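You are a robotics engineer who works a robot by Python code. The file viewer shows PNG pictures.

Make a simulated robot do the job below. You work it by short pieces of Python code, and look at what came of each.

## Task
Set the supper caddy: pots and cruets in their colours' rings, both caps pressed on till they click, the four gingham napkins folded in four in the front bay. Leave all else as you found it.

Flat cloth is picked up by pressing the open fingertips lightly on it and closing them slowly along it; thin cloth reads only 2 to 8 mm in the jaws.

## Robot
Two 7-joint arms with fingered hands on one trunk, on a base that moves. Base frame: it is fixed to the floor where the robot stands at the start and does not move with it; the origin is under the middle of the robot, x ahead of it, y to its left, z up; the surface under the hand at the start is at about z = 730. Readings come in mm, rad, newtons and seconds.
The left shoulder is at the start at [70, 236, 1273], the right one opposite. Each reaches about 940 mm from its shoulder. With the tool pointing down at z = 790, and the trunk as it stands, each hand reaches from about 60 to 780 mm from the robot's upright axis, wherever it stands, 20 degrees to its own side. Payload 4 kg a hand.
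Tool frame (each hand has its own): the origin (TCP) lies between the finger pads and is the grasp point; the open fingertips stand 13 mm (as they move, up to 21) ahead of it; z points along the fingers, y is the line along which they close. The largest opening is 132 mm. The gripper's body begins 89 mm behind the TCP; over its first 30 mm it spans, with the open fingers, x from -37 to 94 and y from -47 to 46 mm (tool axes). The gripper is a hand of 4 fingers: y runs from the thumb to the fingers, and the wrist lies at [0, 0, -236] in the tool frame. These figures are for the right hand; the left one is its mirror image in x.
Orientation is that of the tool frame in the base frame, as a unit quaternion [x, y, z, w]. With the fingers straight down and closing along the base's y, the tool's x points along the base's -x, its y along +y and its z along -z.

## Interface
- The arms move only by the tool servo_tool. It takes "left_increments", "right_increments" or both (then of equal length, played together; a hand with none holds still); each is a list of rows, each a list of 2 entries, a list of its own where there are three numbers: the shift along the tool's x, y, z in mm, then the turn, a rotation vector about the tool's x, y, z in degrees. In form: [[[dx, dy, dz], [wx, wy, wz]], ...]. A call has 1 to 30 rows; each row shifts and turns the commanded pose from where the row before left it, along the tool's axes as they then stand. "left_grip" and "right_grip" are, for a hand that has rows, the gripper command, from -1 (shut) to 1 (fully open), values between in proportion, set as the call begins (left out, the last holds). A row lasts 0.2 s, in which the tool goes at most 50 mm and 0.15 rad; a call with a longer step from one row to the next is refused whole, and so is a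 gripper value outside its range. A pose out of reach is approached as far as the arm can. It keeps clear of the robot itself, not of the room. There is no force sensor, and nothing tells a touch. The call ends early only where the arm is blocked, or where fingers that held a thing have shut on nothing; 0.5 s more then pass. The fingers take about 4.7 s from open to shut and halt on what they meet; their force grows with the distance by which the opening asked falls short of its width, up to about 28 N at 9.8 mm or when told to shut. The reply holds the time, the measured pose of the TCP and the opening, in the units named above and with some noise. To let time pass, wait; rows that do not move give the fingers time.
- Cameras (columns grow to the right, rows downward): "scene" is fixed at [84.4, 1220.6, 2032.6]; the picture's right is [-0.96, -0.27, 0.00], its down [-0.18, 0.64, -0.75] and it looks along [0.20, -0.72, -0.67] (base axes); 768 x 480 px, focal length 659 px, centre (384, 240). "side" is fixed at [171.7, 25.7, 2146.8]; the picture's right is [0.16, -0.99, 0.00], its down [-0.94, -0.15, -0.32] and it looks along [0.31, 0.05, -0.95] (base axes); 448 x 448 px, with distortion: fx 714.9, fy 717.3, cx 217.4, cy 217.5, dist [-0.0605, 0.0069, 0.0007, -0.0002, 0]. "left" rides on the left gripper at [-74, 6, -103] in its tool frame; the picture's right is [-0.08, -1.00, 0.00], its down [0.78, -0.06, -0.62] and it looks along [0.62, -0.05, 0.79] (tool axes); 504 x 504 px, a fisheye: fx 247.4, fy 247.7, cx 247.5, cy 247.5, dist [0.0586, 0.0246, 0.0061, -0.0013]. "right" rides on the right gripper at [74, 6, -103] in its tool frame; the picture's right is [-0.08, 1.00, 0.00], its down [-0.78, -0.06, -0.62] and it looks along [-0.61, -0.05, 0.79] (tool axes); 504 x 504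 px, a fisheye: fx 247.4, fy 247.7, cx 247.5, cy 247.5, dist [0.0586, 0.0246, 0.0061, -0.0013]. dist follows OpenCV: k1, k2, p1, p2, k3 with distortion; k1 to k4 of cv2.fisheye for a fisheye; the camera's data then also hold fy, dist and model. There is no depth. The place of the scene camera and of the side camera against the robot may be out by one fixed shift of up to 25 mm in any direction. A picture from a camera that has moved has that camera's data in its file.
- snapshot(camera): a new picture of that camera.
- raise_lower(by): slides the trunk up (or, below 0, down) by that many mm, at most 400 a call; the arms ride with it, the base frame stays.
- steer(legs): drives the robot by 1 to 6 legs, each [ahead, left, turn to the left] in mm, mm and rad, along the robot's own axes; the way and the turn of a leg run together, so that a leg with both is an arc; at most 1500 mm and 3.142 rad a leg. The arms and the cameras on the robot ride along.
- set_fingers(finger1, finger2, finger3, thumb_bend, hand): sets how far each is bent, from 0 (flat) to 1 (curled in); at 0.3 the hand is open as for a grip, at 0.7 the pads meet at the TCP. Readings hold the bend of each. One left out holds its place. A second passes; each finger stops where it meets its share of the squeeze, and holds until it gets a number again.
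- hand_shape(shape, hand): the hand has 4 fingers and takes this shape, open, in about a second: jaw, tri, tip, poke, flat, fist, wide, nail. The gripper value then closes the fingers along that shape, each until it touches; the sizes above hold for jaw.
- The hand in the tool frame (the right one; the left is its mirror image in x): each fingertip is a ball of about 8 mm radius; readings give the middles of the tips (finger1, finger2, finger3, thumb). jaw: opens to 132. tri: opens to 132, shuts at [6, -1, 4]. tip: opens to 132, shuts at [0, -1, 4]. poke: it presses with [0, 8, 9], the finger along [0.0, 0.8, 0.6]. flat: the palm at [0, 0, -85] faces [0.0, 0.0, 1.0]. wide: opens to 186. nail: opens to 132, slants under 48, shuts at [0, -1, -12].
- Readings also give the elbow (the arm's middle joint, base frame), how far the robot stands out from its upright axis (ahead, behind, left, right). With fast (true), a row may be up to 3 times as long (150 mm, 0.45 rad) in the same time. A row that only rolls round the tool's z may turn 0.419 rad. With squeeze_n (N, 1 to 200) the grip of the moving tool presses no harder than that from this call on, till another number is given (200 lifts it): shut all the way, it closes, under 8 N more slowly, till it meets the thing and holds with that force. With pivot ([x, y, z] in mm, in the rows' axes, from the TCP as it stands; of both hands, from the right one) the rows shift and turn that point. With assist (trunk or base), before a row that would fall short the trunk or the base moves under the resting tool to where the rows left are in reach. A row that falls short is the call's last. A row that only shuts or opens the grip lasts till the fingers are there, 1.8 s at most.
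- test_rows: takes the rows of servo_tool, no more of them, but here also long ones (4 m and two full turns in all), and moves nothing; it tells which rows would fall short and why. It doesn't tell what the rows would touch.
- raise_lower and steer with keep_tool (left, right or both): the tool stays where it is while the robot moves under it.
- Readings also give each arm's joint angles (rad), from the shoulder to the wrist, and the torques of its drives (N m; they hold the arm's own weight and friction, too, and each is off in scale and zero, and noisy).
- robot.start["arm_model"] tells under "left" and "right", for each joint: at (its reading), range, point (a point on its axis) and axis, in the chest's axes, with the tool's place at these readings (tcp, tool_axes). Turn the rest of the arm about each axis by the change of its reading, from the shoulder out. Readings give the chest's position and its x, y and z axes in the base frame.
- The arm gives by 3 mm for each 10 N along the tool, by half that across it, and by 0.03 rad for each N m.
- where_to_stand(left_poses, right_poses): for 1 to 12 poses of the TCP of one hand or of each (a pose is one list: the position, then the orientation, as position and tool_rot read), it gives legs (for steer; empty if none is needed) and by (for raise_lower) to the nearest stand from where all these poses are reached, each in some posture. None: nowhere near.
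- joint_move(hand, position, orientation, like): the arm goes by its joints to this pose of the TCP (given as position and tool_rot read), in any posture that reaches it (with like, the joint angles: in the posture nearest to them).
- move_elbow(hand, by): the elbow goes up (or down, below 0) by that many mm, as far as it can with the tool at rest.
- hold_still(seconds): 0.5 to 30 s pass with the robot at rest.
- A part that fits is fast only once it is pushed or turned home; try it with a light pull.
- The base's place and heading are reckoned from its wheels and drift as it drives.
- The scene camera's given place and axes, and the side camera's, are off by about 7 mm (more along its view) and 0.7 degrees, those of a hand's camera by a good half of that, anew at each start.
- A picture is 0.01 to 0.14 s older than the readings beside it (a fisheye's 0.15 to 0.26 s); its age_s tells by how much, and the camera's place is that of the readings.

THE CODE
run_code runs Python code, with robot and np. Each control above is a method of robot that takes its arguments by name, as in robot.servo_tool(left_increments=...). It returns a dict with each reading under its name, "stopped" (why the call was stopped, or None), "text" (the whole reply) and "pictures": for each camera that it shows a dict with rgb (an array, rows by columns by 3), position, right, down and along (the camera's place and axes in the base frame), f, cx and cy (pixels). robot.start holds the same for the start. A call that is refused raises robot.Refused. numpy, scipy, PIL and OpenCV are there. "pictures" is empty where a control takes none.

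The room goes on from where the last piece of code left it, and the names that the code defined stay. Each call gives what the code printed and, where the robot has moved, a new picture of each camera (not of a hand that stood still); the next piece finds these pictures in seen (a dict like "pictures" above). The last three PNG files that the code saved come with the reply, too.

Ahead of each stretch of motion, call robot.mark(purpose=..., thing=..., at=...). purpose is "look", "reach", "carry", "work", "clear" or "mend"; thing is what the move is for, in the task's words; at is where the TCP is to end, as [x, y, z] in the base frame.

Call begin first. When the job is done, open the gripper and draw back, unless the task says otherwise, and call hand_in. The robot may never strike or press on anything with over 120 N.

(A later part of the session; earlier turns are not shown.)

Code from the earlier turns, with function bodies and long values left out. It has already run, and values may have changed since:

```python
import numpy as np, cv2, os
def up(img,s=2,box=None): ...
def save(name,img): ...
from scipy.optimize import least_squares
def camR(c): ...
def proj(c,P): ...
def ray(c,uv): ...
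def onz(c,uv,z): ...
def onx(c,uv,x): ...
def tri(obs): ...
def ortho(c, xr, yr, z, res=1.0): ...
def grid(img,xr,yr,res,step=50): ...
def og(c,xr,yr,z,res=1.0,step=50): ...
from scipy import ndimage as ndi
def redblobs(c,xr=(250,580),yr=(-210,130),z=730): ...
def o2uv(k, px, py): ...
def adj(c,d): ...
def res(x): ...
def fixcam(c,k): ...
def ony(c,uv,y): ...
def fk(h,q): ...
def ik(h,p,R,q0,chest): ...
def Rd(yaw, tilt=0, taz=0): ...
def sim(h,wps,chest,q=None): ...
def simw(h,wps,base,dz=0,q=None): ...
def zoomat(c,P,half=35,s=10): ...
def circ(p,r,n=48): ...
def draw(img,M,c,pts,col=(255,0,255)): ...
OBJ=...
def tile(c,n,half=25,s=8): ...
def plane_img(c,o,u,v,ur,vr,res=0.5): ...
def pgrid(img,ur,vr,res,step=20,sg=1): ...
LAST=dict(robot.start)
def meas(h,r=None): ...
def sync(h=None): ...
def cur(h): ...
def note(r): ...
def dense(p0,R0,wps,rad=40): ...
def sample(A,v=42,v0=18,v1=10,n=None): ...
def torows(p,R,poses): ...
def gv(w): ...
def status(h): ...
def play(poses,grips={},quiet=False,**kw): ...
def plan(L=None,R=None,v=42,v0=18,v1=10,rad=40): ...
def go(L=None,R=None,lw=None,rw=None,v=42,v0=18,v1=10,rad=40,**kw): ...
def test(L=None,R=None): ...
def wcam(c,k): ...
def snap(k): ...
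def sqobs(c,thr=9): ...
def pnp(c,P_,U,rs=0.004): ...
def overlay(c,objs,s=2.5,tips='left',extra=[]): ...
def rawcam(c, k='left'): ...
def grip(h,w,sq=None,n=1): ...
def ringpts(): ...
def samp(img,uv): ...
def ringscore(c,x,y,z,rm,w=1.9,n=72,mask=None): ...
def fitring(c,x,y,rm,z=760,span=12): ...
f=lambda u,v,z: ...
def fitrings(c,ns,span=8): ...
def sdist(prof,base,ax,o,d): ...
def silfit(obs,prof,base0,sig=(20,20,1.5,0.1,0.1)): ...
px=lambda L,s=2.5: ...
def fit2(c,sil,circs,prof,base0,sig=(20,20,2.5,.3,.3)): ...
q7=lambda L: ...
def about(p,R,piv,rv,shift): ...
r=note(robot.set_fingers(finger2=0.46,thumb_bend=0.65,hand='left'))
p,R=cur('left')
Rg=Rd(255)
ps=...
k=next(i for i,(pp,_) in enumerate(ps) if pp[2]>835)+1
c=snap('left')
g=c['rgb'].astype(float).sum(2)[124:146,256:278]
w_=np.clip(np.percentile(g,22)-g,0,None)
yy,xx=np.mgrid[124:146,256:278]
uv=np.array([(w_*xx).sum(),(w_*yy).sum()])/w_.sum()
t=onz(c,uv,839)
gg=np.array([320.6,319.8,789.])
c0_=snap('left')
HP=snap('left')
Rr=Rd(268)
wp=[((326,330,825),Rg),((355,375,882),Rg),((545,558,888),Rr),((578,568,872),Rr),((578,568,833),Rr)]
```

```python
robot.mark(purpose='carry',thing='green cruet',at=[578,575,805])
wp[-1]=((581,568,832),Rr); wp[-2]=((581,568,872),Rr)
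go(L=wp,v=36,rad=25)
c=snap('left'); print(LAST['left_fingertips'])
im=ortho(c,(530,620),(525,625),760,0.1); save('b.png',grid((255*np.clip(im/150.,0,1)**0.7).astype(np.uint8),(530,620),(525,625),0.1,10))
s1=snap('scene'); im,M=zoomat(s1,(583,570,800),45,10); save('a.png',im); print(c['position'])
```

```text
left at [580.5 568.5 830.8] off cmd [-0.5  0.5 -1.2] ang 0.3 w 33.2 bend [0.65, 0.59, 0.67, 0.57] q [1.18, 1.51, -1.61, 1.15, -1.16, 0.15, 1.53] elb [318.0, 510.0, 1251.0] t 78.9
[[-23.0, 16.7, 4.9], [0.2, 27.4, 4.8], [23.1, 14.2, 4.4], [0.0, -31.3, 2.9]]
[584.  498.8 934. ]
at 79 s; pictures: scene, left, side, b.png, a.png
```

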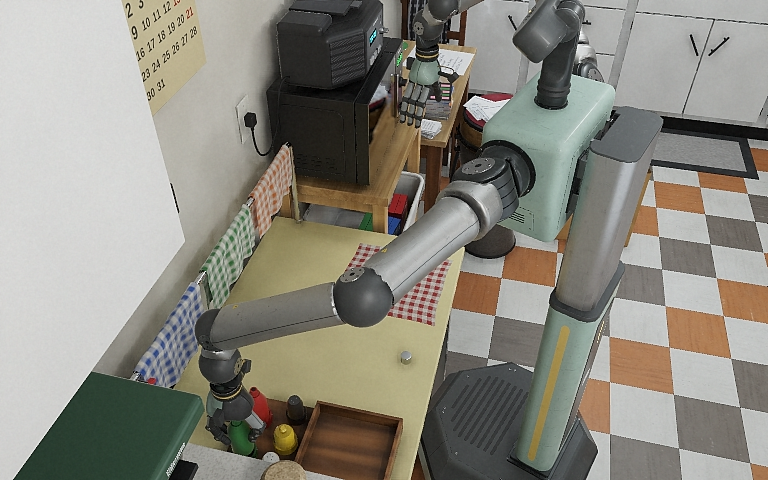

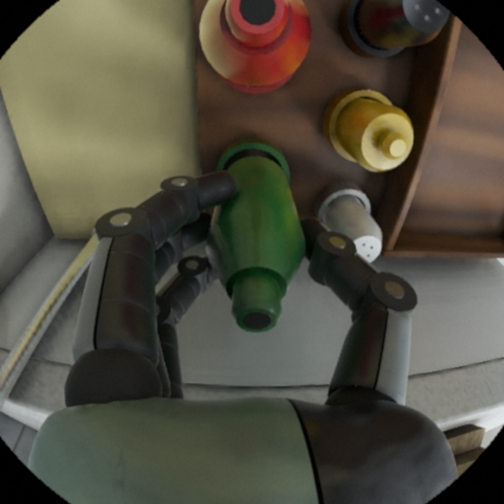

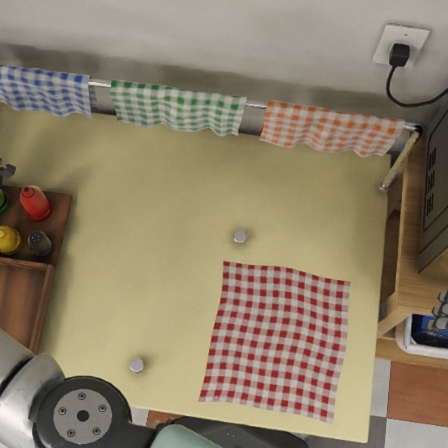

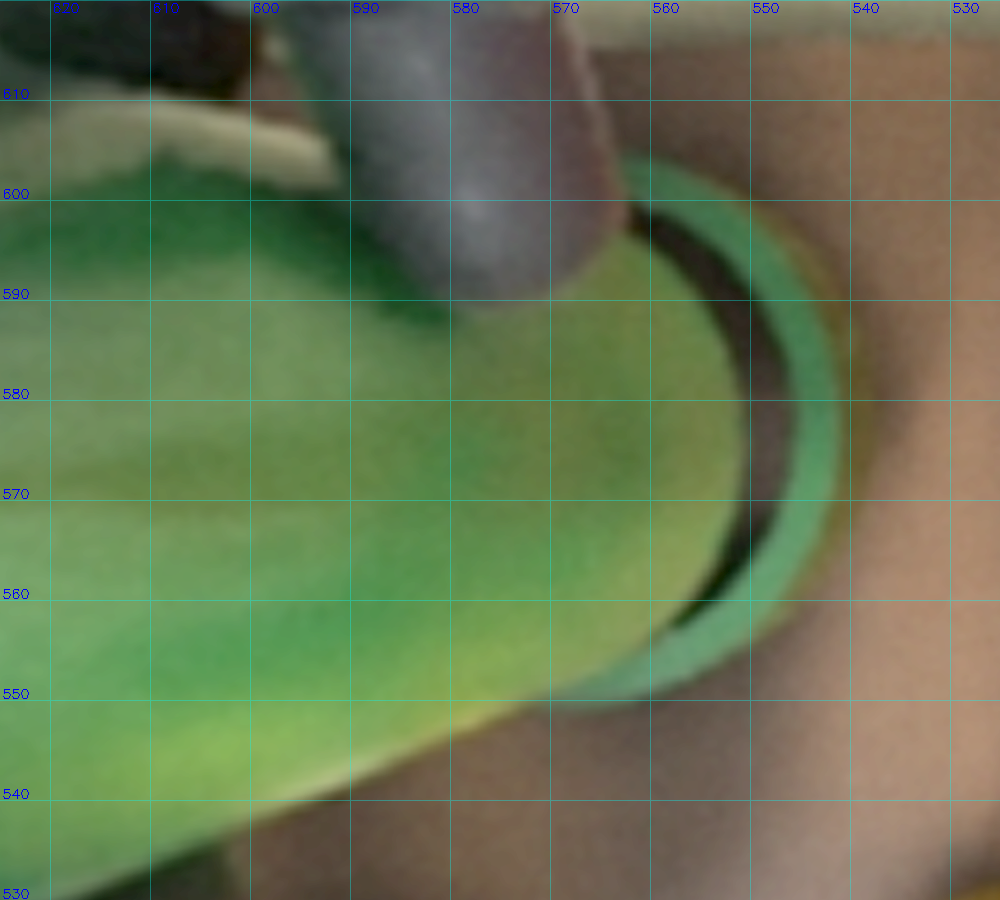

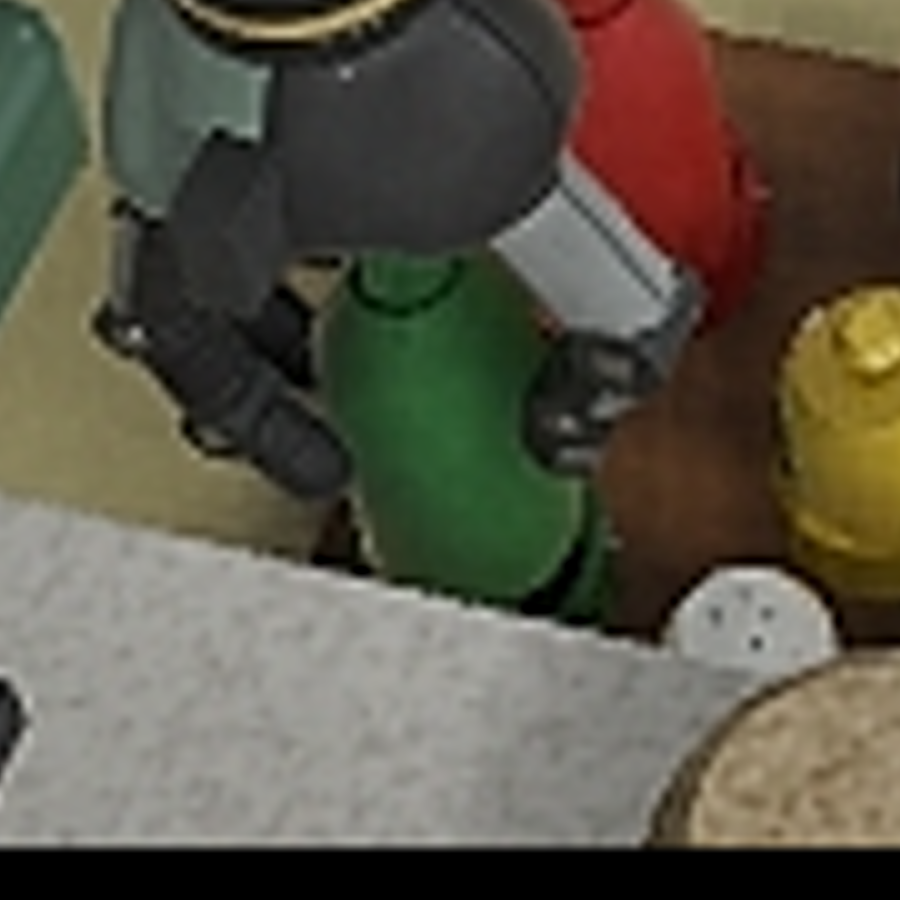

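```python
p,R=cur('left')
go(L=[(p+(1,-0.2,-4),R),(p+(1,-0.2,-27),R)],v=7,v0=5,v1=4,rad=1)
c=snap('left'); print(LAST['left_fingertips'])
im=overlay(c,[],4,None)[0:1500,600:1700]; save('a.png',(255*np.clip(im/170.,0,1)**0.8).astype(np.uint8))
```

```text
left at [582.  568.2 804.1] off cmd [ 0.   0.4 -0.9] ang 0.3 w 33.2 bend [0.65, 0.59, 0.67, 0.57] q [1.12, 1.47, -1.63, 1.11, -1.08, 0.18, 1.54] elb [328.0, 505.0, 1242.0] t 80.4
[[-23.0, 16.7, 4.9], [0.2, 27.4, 4.8], [23.1, 14.2, 4.4], [0.0, -31.3, 2.9]]
at 80 s; pictures: scene, left, side, a.png
```

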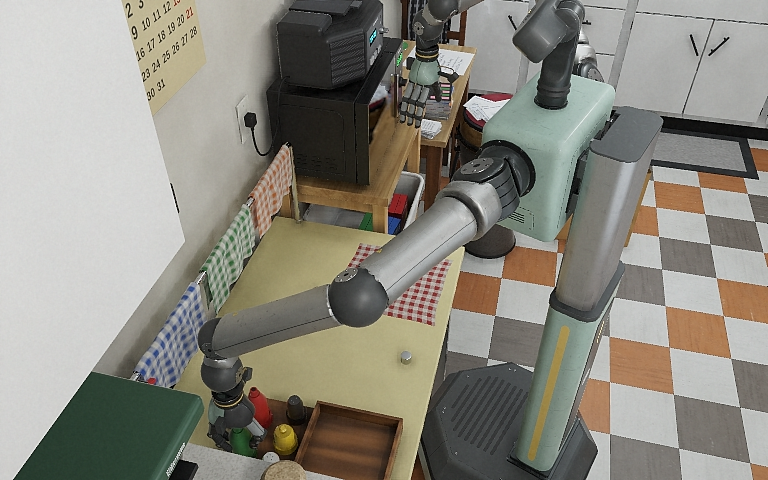

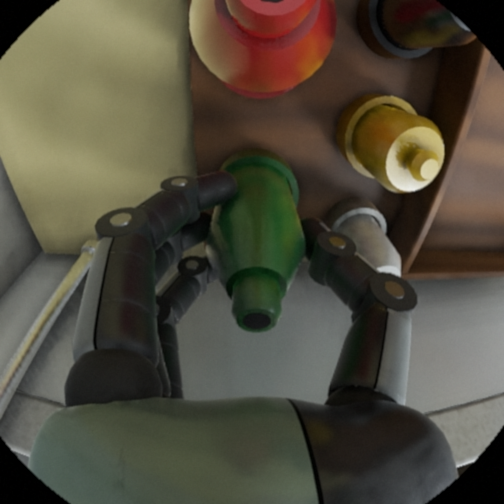

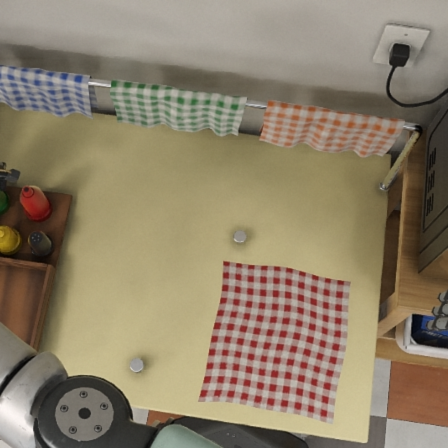

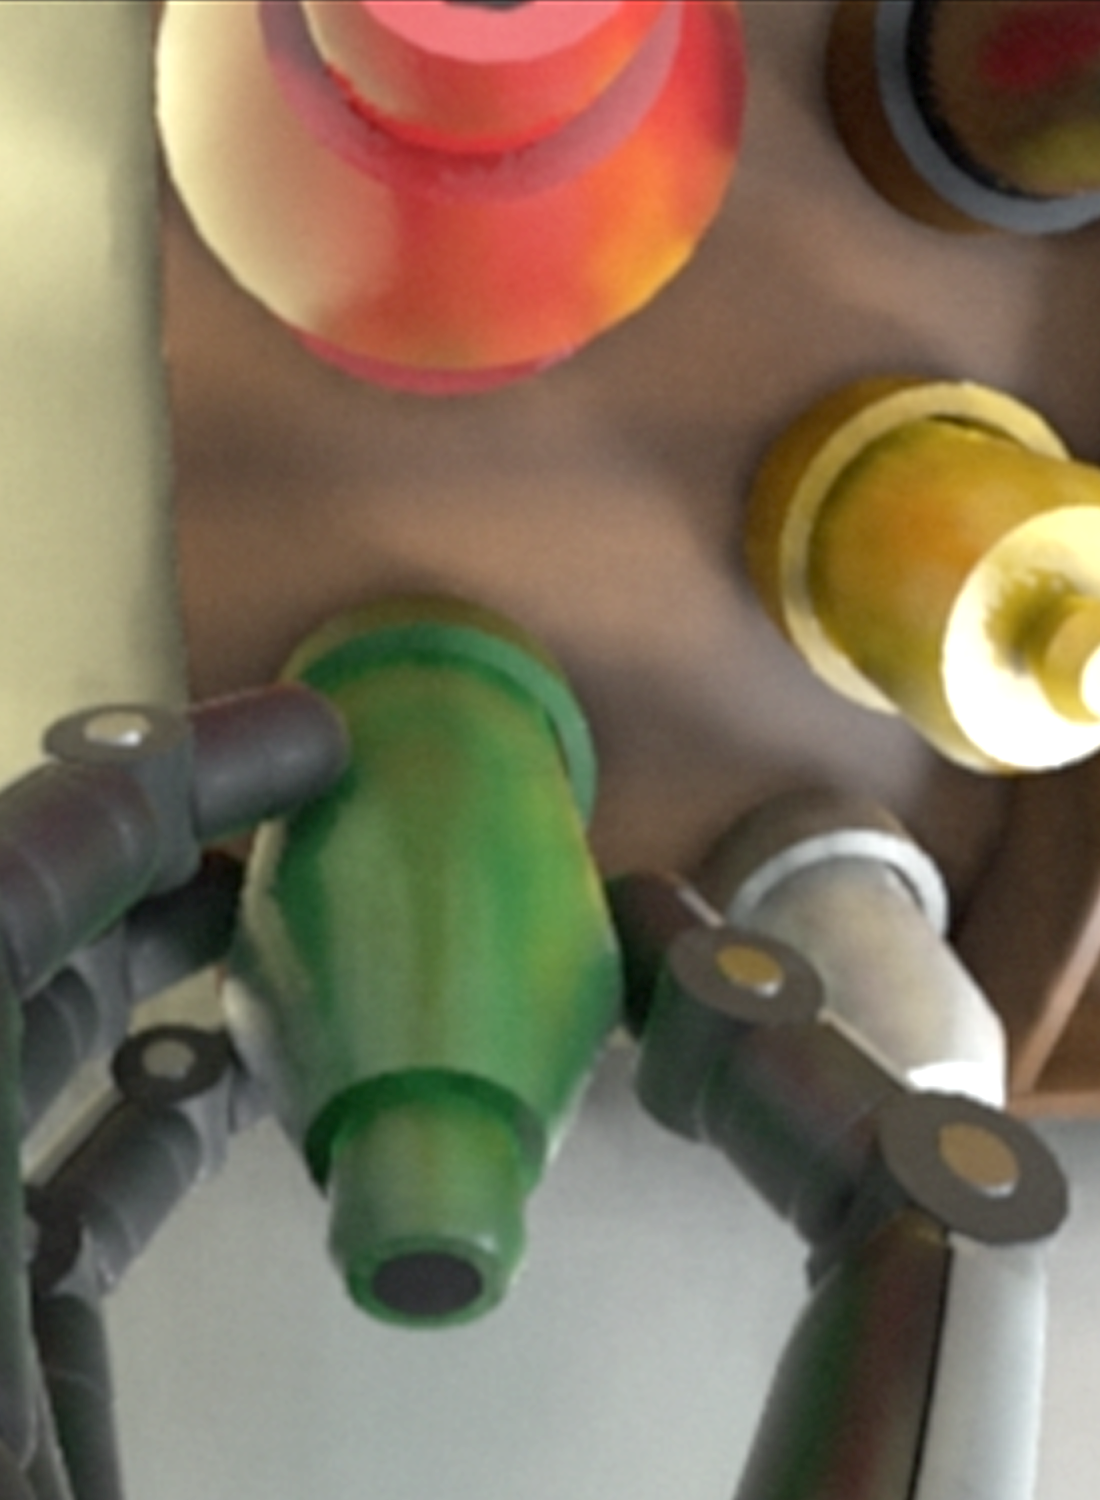

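```python
robot.mark(purpose='clear',thing='green cruet',at=[579,575,884])
grip('left',58)
G1=snap('left')
r=note(robot.raise_lower(by=80)); sync(); status('left')
G2=snap('left')
Rc=Rd(255); gc=np.array([307.5,214.5,745.])
robot.mark(purpose='reach',thing='cap',at=[305,221,744])
r=note(robot.hand_shape(shape='tip',hand='left')); print(r['left_fingertips'],r['left_bend'])
p,R=cur('left')
wp=[((545,530,890),Rd(266)),((400,340,872),Rd(260)),((315,225,815),Rc),(gc+(0,0,40),Rc)]
test(L=wp+[(gc,Rc)])
```

```text
left grip -> 59.6 [0.53, 0.52, 0.53, 0.51] None t 82.1
left at [582.1 567.7 883.5] off cmd [0. 0. 0.] ang 0.0 w 58.4 bend [0.53, 0.52, 0.53, 0.52] q [1.18, 1.47, -1.72, 1.11, -1.07, 0.19, 1.55] elb [329.0, 504.0, 1324.0] t 83.6
[[-23.4, 98.8, -10.1], [-0.5, 73.8, 5.2], [23.5, 99.6, -9.2], [0.4, -71.6, 5.3]] [0.05, 0.3, 0.05, 0.31]
every row is in reach
left fingertips at the last pose, as now bent (base frame): [[393.0, 174.0, 757.0], [375.0, 203.0, 742.0], [405.0, 218.0, 756.0], [234.0, 241.0, 741.0]]
at 85 s; pictures: scene, right, left, side
```

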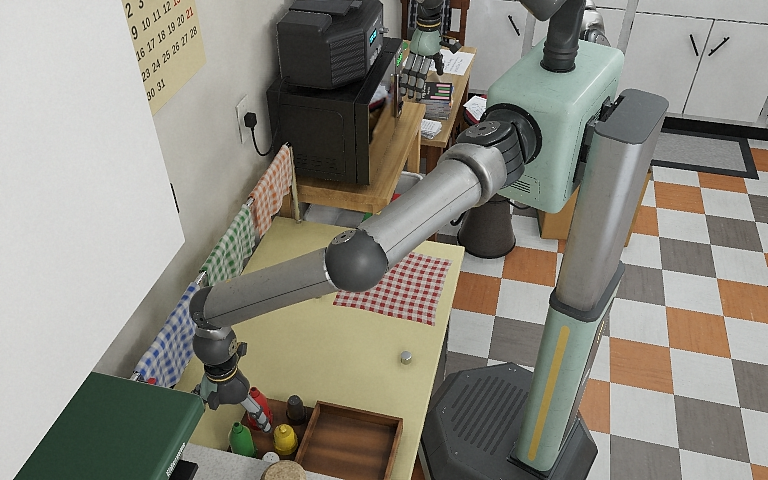

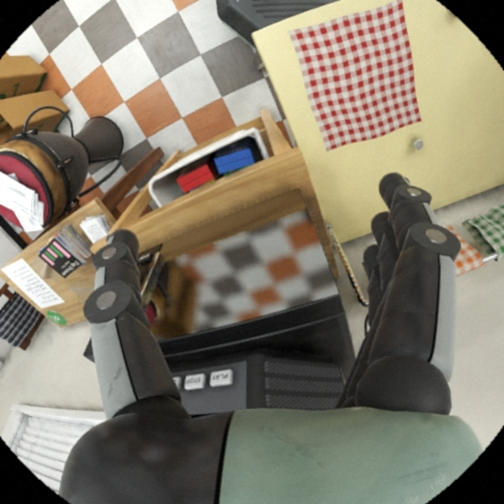

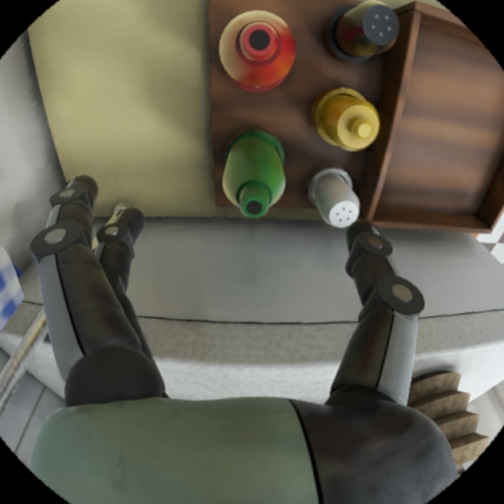

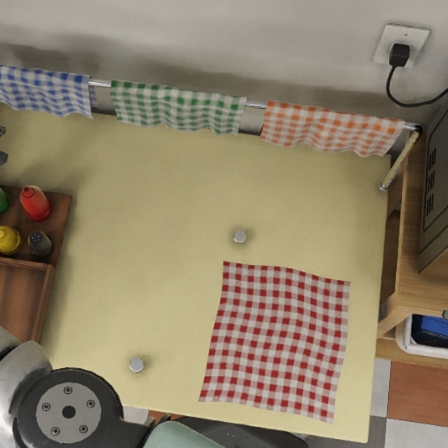

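```python
def holeuv(c,P,r=14):
    uv=proj(c,P)[0]
    for _ in range(3):
        u0,v0=int(round(uv[0])),int(round(uv[1])); sub=c['rgb'][max(v0-r,0):v0+r+1,u0-r:u0+r+1].astype(float)
        sat=ndi.gaussian_filter(sub.max(2)-sub.min(2),0.7); m=sat<(np.percentile(sat,10)+np.percentile(sat,75))/2
        lab,n=ndi.label(m); 
        cen=np.array(ndi.center_of_mass(m,lab,range(1,n+1))); ar=ndi.sum(m,lab,range(1,n+1))
        i=np.argmin(np.linalg.norm(cen-np.array([v0-max(v0-r,0),r]),axis=1)+100*(ar<20)); uv=np.array([u0-r+cen[i][1],max(v0-r,0)+cen[i][0]])
    return uv,ar[i]
u1,a1=holeuv(G1,(578,570,856)); u2,a2=holeuv(G2,(578,570,856),11); print(u1,a1,u2,a2); GT=tri([(G1,u1),(G2,u2)]); print(GT)
u3,a3=holeuv(G2,(580,477,856),15); print(u3,onz(G2,u3,GT[0][2]))
go(L=wp,lw=50,rad=30)
c=snap('left')
save('a.png',overlay(c,['capB'],4)[500:1300,600:1500]); print(LAST['left_fingertips'])
save('b.png',np.hstack([zoomat(G1,(578,570,850),50,7)[0],zoomat(G2,(578,570,850),50,7)[0]]))
```

```text
[255.  316.1] 331.0 [252.9 207.3] 149.0
(array([579.3, 568.9, 856.2]), [np.float64(0.1749279068604767), np.float64(0.17492790686044066)])
[257.5  40.1] [581.6 479.8 856.2]
left at [305.9 215.  788.5] off cmd [-1.6  0.5  3.5] ang 0.3 w 49.6 bend [0.01, 0.55, 0.02, 0.55] q [0.89, 1.25, -2.01, 2.25, -0.67, -0.78, 2.29] elb [357.0, 473.0, 1258.0] t 87.8
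[[-23.2, 102.5, -11.9], [-0.2, 32.0, 5.2], [23.4, 101.1, -11.4], [0.7, -34.9, 4.2]]
at 88 s; pictures: scene, left, side, a.png, b.png
```

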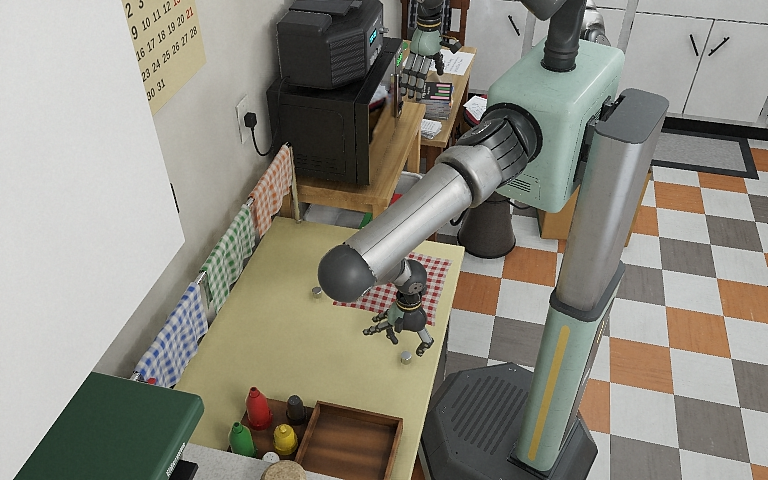

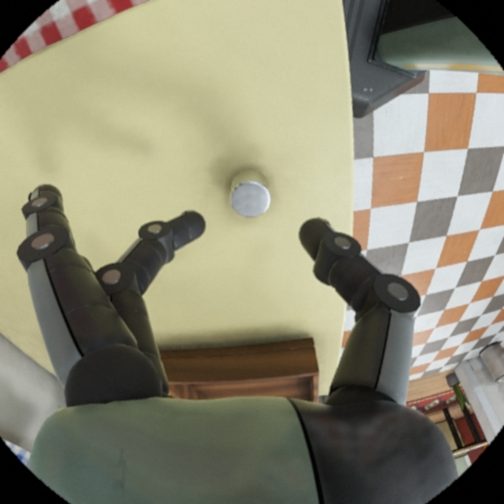

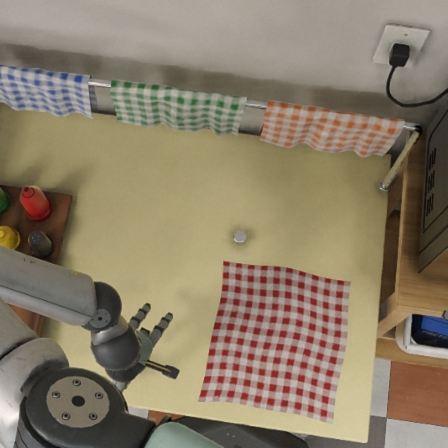

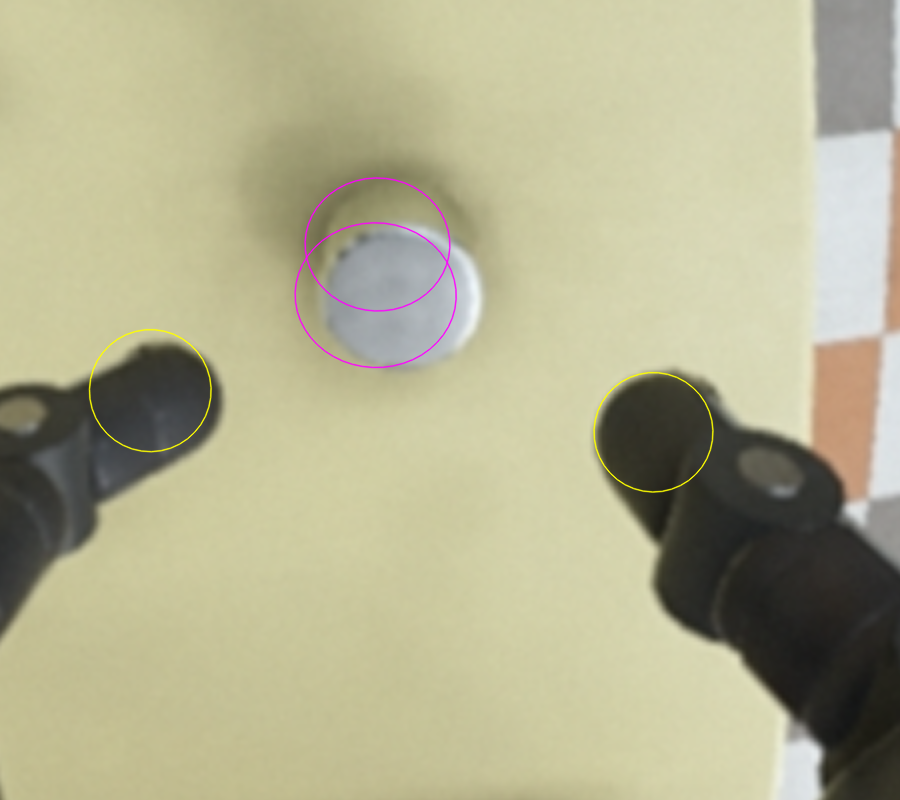

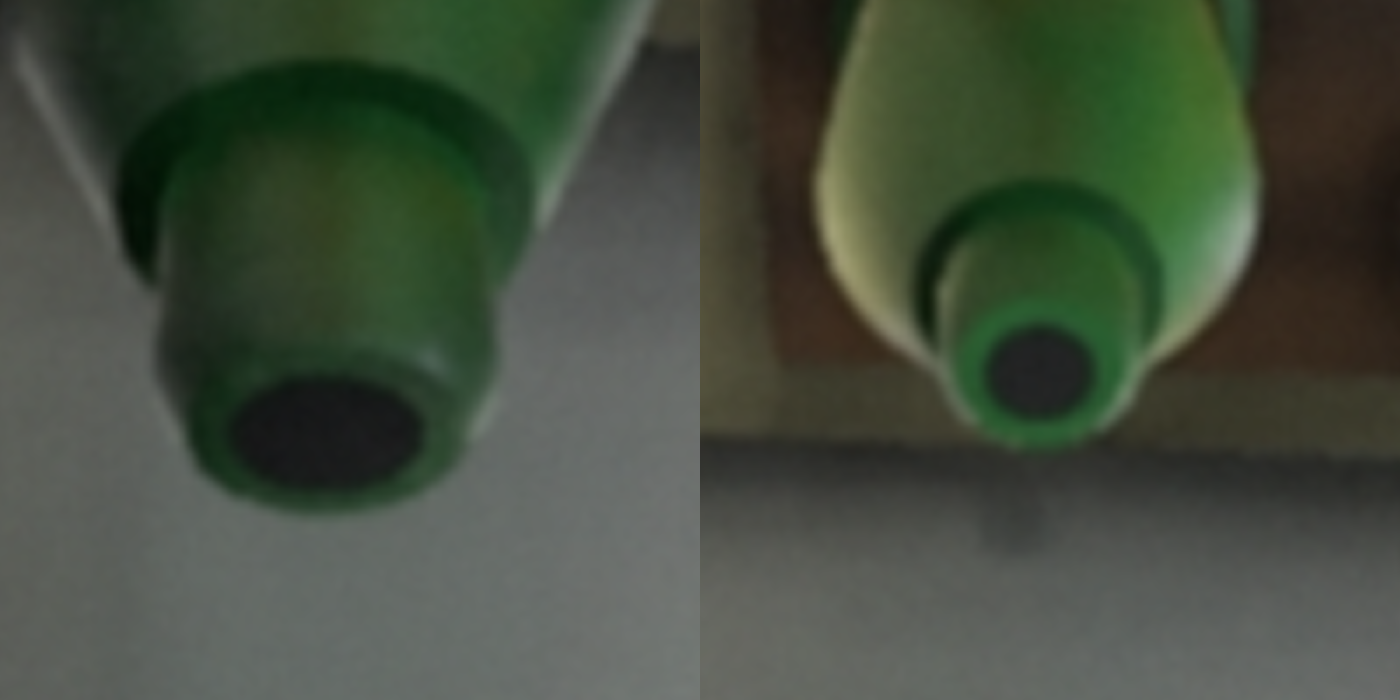

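```python
sync('left')
t=onz(c,px([(1001,795)],4)[0],748); print(t)
gc=np.array([t[0],t[1],745.])+Rc[:,1]*1.3
go(L=[(gc,Rc)],v=18,v0=12,v1=6)
c0_=snap('left')
grip('left',0,200); print(LAST['left_fingertips'])
HP=snap('left'); OBJ['capB']=((t[0],t[1]),[(0,13),(21,13)])
save('b.png',np.hstack([overlay(c0_,['capB'],5)[800:1500,900:1600],overlay(HP,['capB'],5)[800:1500,900:1600]]))
```

```text
[304.9 216.4 748. ]
left at [306.6 215.1 744.7] off cmd [ 0.4 -1.  -0.3] ang 0.3 w 49.2 bend [0.01, 0.55, 0.02, 0.55] q [0.81, 1.18, -2.02, 2.12, -0.54, -0.76, 2.2] elb [363.0, 459.0, 1234.0] t 88.9
left grip -> 21.2 [0.2, 0.65, 0.19, 0.63] None t 91.5
[[-23.2, 82.4, 2.1], [0.0, 17.0, 5.9], [23.1, 84.8, -0.3], [0.3, -19.5, 2.4]]
at 92 s; pictures: scene, left, side, b.png
```

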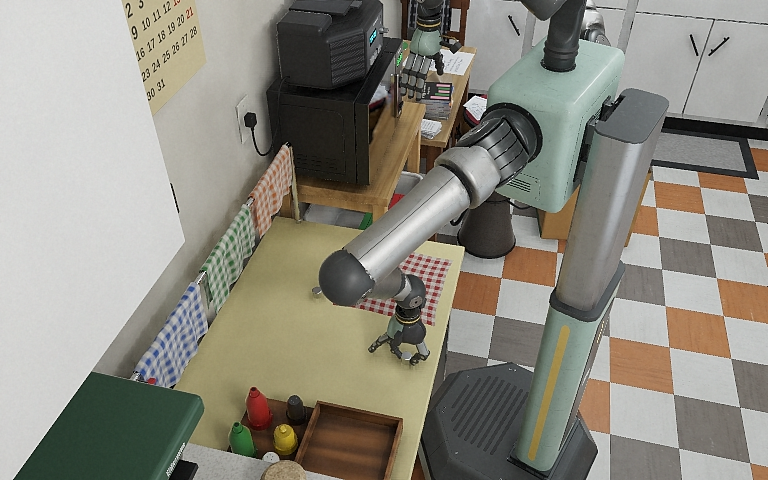

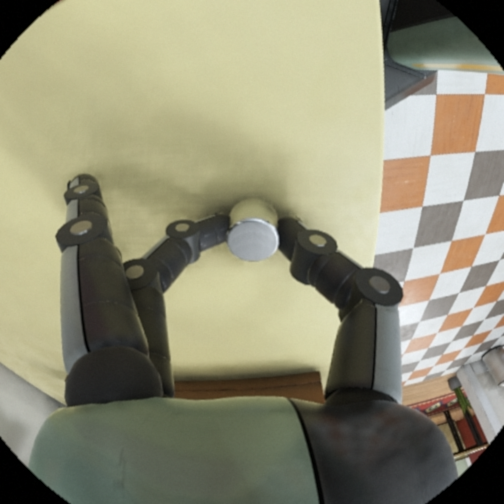

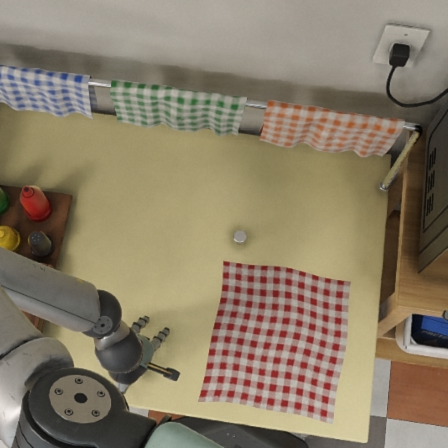

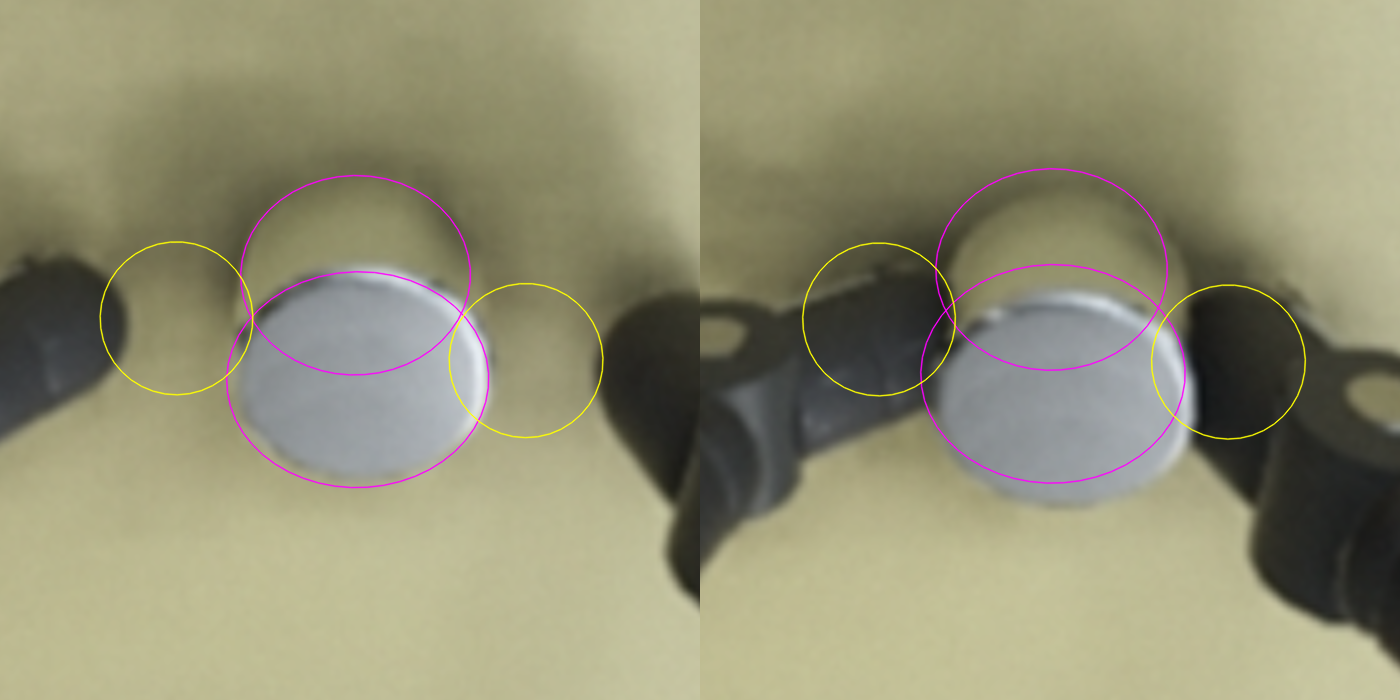

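```python
robot.mark(purpose='carry',thing='cap',at=[578,574,860])
Rr=Rd(268)
wp=[(gc+(8,10,60),Rc),((420,370,885),Rd(260)),((570,555,900),Rr),((581,567.5,882),Rr)]
go(L=wp,v=40,rad=30)
def snapavg(k,n=3):
    L=[snap(k) for _ in range(n)]; c=L[-1]; c['rgb']=np.mean([i['rgb'] for i in L],0).round().astype(np.uint8); return c
c=snapavg('left'); print(LAST['left_fingertips'])
def crop(c,box,s=10,gain=None,gam=0.8,extra=[]):
    x0,y0,x1,y1=box; M=np.array([[s,0,-x0*s],[0,s,-y0*s]],float)
    im=cv2.warpAffine(c['rgb'],M,(int((x1-x0)*s),int((y1-y0)*s)),flags=cv2.INTER_CUBIC)
    g=gain or max(np.percentile(im,99.5),60); im=(255*np.clip(im/g,0,1)**gam).astype(np.uint8)
    for pts in extra: draw(im,M,c,pts,(255,0,255))
    return im
save('a.png',np.hstack([crop(c0_,(215,170,295,280)),crop(c,(215,170,295,280))]))
```

```text
left at [582.2 567.2 881.8] off cmd [ 1.2 -0.3 -0.2] ang 0.4 w 21.2 bend [0.19, 0.65, 0.26, 0.63] q [1.11, 1.47, -1.63, 1.1, -1.08, 0.18, 1.53] elb [329.0, 504.0, 1321.0] t 95.7
[[-23.2, 83.8, 2.4], [0.0, 17.0, 5.9], [23.1, 78.5, 3.6], [0.3, -19.5, 2.4]]
at 96 s; pictures: scene, left, side, a.png
```

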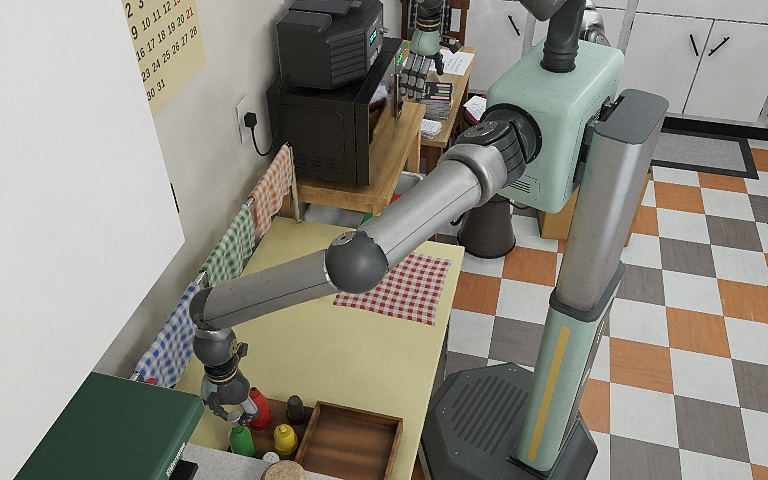

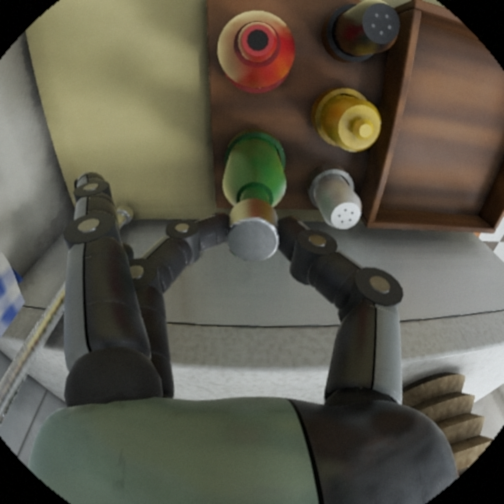

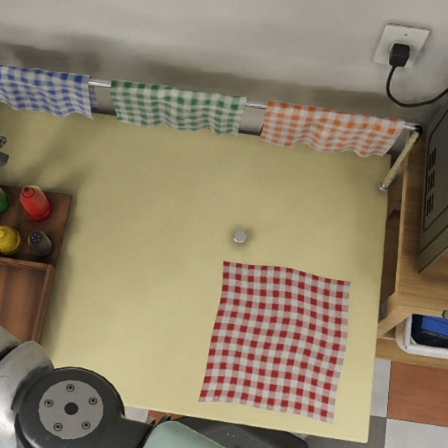

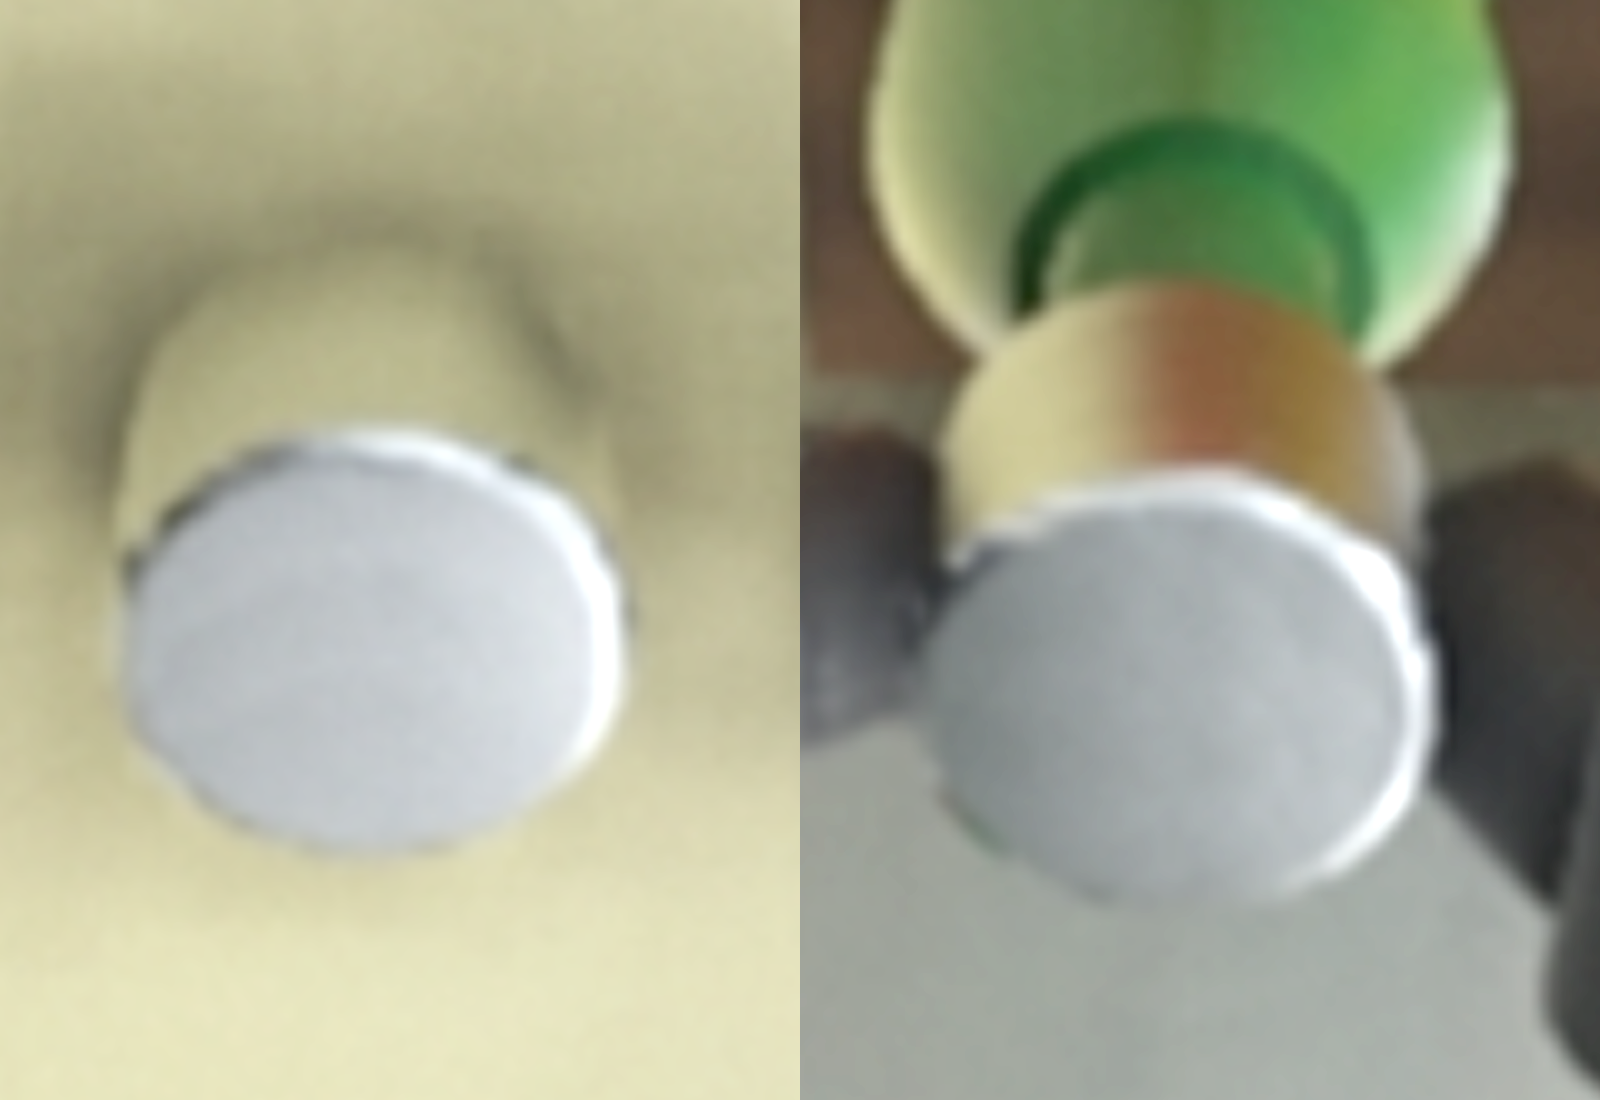

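```python
def qc(L,box,s=10,ox=0): return [np.array([box[0]+(a-ox)/s,box[1]+b/s]) for a,b in L]
bx=(215,170,295,280)
def capprof(r,H): return [(0,r),(H-1.3,r),(H,r-1.3)]
for r_,H in [(12.7,20.5),(12.9,21),(12.5,20)]:
    print(r_,H)
    fit2(c0_,qc([(370,235),(170,325),(118,560),(628,620),(590,390),(375,858),(200,800),(560,790)],bx),[(H-1.3,r_,qc([(370,427),(220,465),(540,480)],bx))],capprof(r_,H),np.array([305,216,727.]),(20,20,1,.01,.01))
    fit2(c,qc([(1185,279),(1020,330),(1350,345),(942,470),(1422,490),(1437,690),(925,700),(1180,908),(1000,850),(1370,850)],bx,ox=800),[(H-1.3,r_,qc([(1200,467),(1050,492),(1350,530)],bx,ox=800))],capprof(r_,H),np.array([580,569,865.]),(20,20,10,.3,.3))
def fitcirc(c,uvs,z):
    Q=np.array([onz(c,uv,z)[:2] for uv in uvs]); s=least_squares(lambda v:np.linalg.norm(Q-v[:2],axis=1)-v[2],[*Q.mean(0),12]); return s.x
def qz(L,c,P,half=50,s=7,ox=0):
    uv=proj(c,P)[0]; return [np.array([uv[0]-half+(a-ox)/s,uv[1]-half+b/s]) for a,b in L]
for z in (836,838,840,842):
    print(z,fitcirc(G1,qz([(325,57),(113,200),(535,200),(180,100),(470,100),(135,270),(515,280)],G1,(578,570,850)),z),
      fitcirc(G2,qz([(1040,178),(912,290),(1165,290),(950,210),(1130,212)],G2,(578,570,850),ox=700),z),
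      fitcirc(c,qc([(1195,118),(1008,290),(1380,290),(1065,168),(1325,168)],bx,ox=800),z))
```

```text
12.7 20.5
base [304.1 214.4 730.3] tilt [0.1 0.4] cost 4.8 res [ 0.4  0.4 -0.  -0.1  0.1  0.2 -0.1  0.2 -0.1 -0.  -0.2]
base [579.5 566.3 871.4] tilt [ 1.7 -0.3] cost 3.5 res [ 0.1  0.2 -0.1  0.1  0.1 -0.3 -0.7  0.  -0.1  0.3  0.1  0.1 -0.2]
12.9 21
base [304.3 215.5 728.3] tilt [0.2 0.3] cost 2.7 res [ 0.3  0.3 -0.  -0.1  0.1  0.2 -0.2  0.2 -0.1 -0.  -0.2]
base [579.4 567.5 869.3] tilt [ 1.6 -0.3] cost 3.4 res [ 0.   0.1 -0.1  0.1  0.1 -0.4 -0.7  0.  -0.1  0.3  0.1  0.1 -0.2]
12.5 20
base [304.  213.4 732.4] tilt [0.1 0.3] cost 7.1 res [ 0.5  0.4 -0.  -0.1  0.1  0.2 -0.1  0.2 -0.1 -0.  -0.2]
base [579.6 565.1 873.5] tilt [ 1.6 -0. ] cost 3.6 res [ 0.1  0.1 -0.1  0.1  0.1 -0.4 -0.7  0.  -0.   0.3  0.1  0.1 -0.2]
836 [578.6 574.8  12.9] [578.7 571.5  12.2] [577.7 571.8  12.4]
838 [578.8 572.7  12.5] [578.8 570.5  12. ] [577.8 570.8  12.3]
840 [579.  570.6  12.2] [578.9 569.5  11.8] [577.9 569.8  12.1]
842 [579.2 568.5  11.8] [578.9 568.6  11.7] [578.  568.8  11.9]
at 96 s; pictures: none, as the robot has not moved
```

```python
robot.mark(purpose='work',thing='cap on the green cruet',at=[577,575,855])
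p,R=cur('left')
p1,R1=about(p,R,np.array([579.4,568,868.3]),np.radians([0,-1.3,0]),(-1.3,0.7,-7))
go(L=[(p1,R1),(np.array([p1[0],p1[1],848.]),R1)],v=5,v0=4,v1=3,rad=1)
print(LAST['left_fingertips'],LAST['left_joint torques'])
c=snapavg('left'); s1=snapavg('scene')
save('a.png',np.hstack([crop(c,(205,150,305,280),7),cv2.resize(zoomat(s1,(582,569,850),25,14)[0],(910,910))]))
```

```text
left at [580.8 567.7 854.6] off cmd [ 1.4 -0.5  6.6] ang 0.5 w 22.4 bend [0.19, 0.66, 0.26, 0.63] q [1.03, 1.44, -1.65, 1.08, -0.96, 0.22, 1.56] elb [333.0, 501.0, 1311.0] t 97.5
[[-23.2, 83.8, 2.4], [0.5, 15.4, 3.9], [23.1, 78.5, 3.6], [-0.7, -19.1, 2.0]] [5.09, 7.78, 2.9, -1.18, 0.32, -0.25, 0.01]
at 97 s; pictures: scene, left, side, a.png
```

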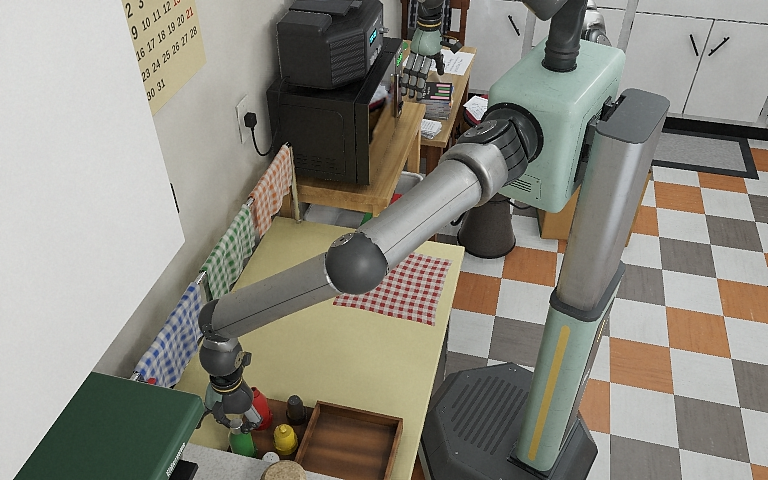

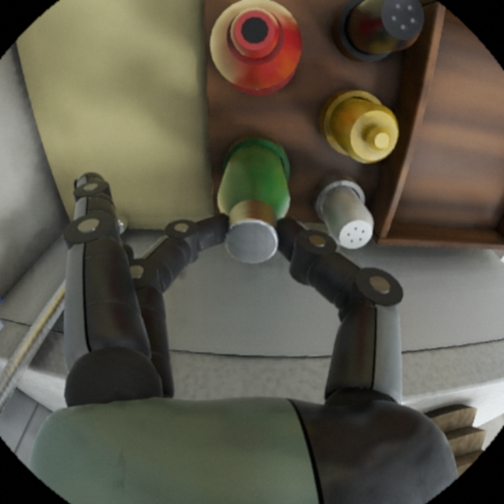

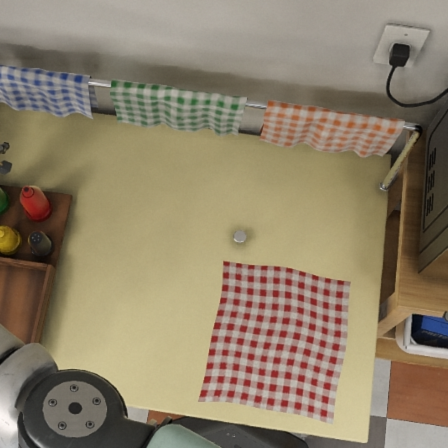

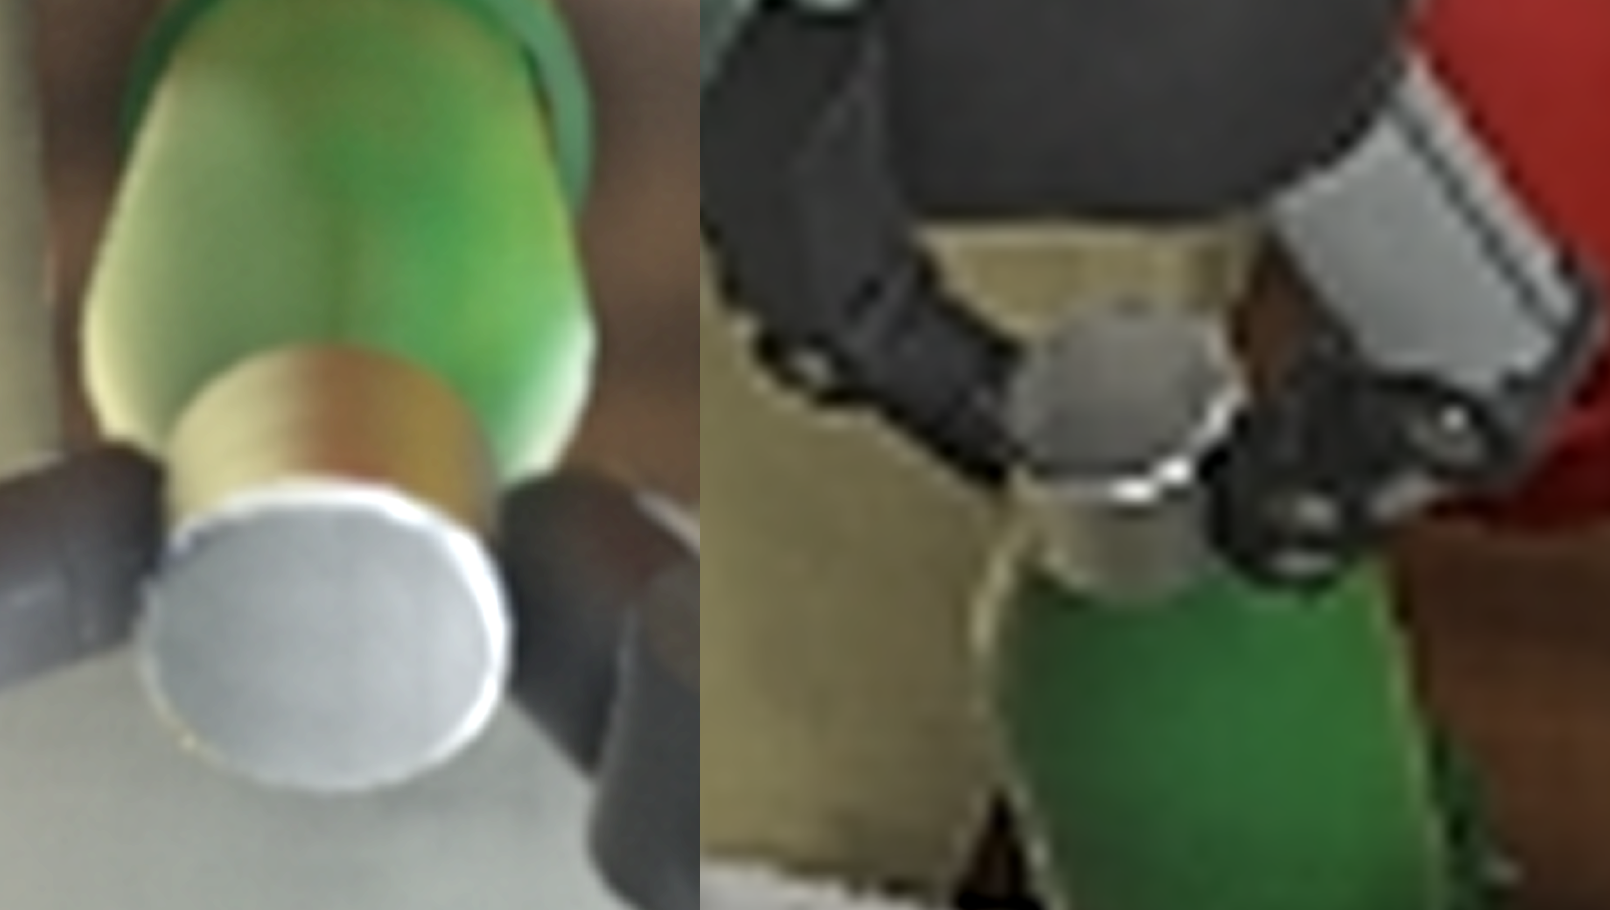

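```python
p,R=cur('left')
go(L=[(p+(0,0,-8),R)],v=3,v0=3,v1=3)
print(LAST['left_fingertips'],LAST['left_joint torques'])
c=snapavg('left'); s1=snapavg('scene')
save('a.png',np.hstack([crop(c,(205,150,305,280),7),cv2.resize(zoomat(s1,(582,569,850),25,14)[0],(910,910))]))
```

```text
left at [580.9 567.2 848.9] off cmd [ 1.5 -1.   8.9] ang 0.5 w 22.4 bend [0.18, 0.66, 0.26, 0.63] q [1.02, 1.43, -1.65, 1.07, -0.94, 0.22, 1.57] elb [335.0, 499.0, 1309.0] t 98.3
[[-23.2, 83.8, 2.4], [0.5, 15.4, 3.9], [23.1, 78.5, 3.6], [-0.7, -19.1, 2.0]] [2.72, 5.97, 0.8, -0.79, 0.0, 0.1, 0.11]
at 98 s; pictures: scene, left, side, a.png
```

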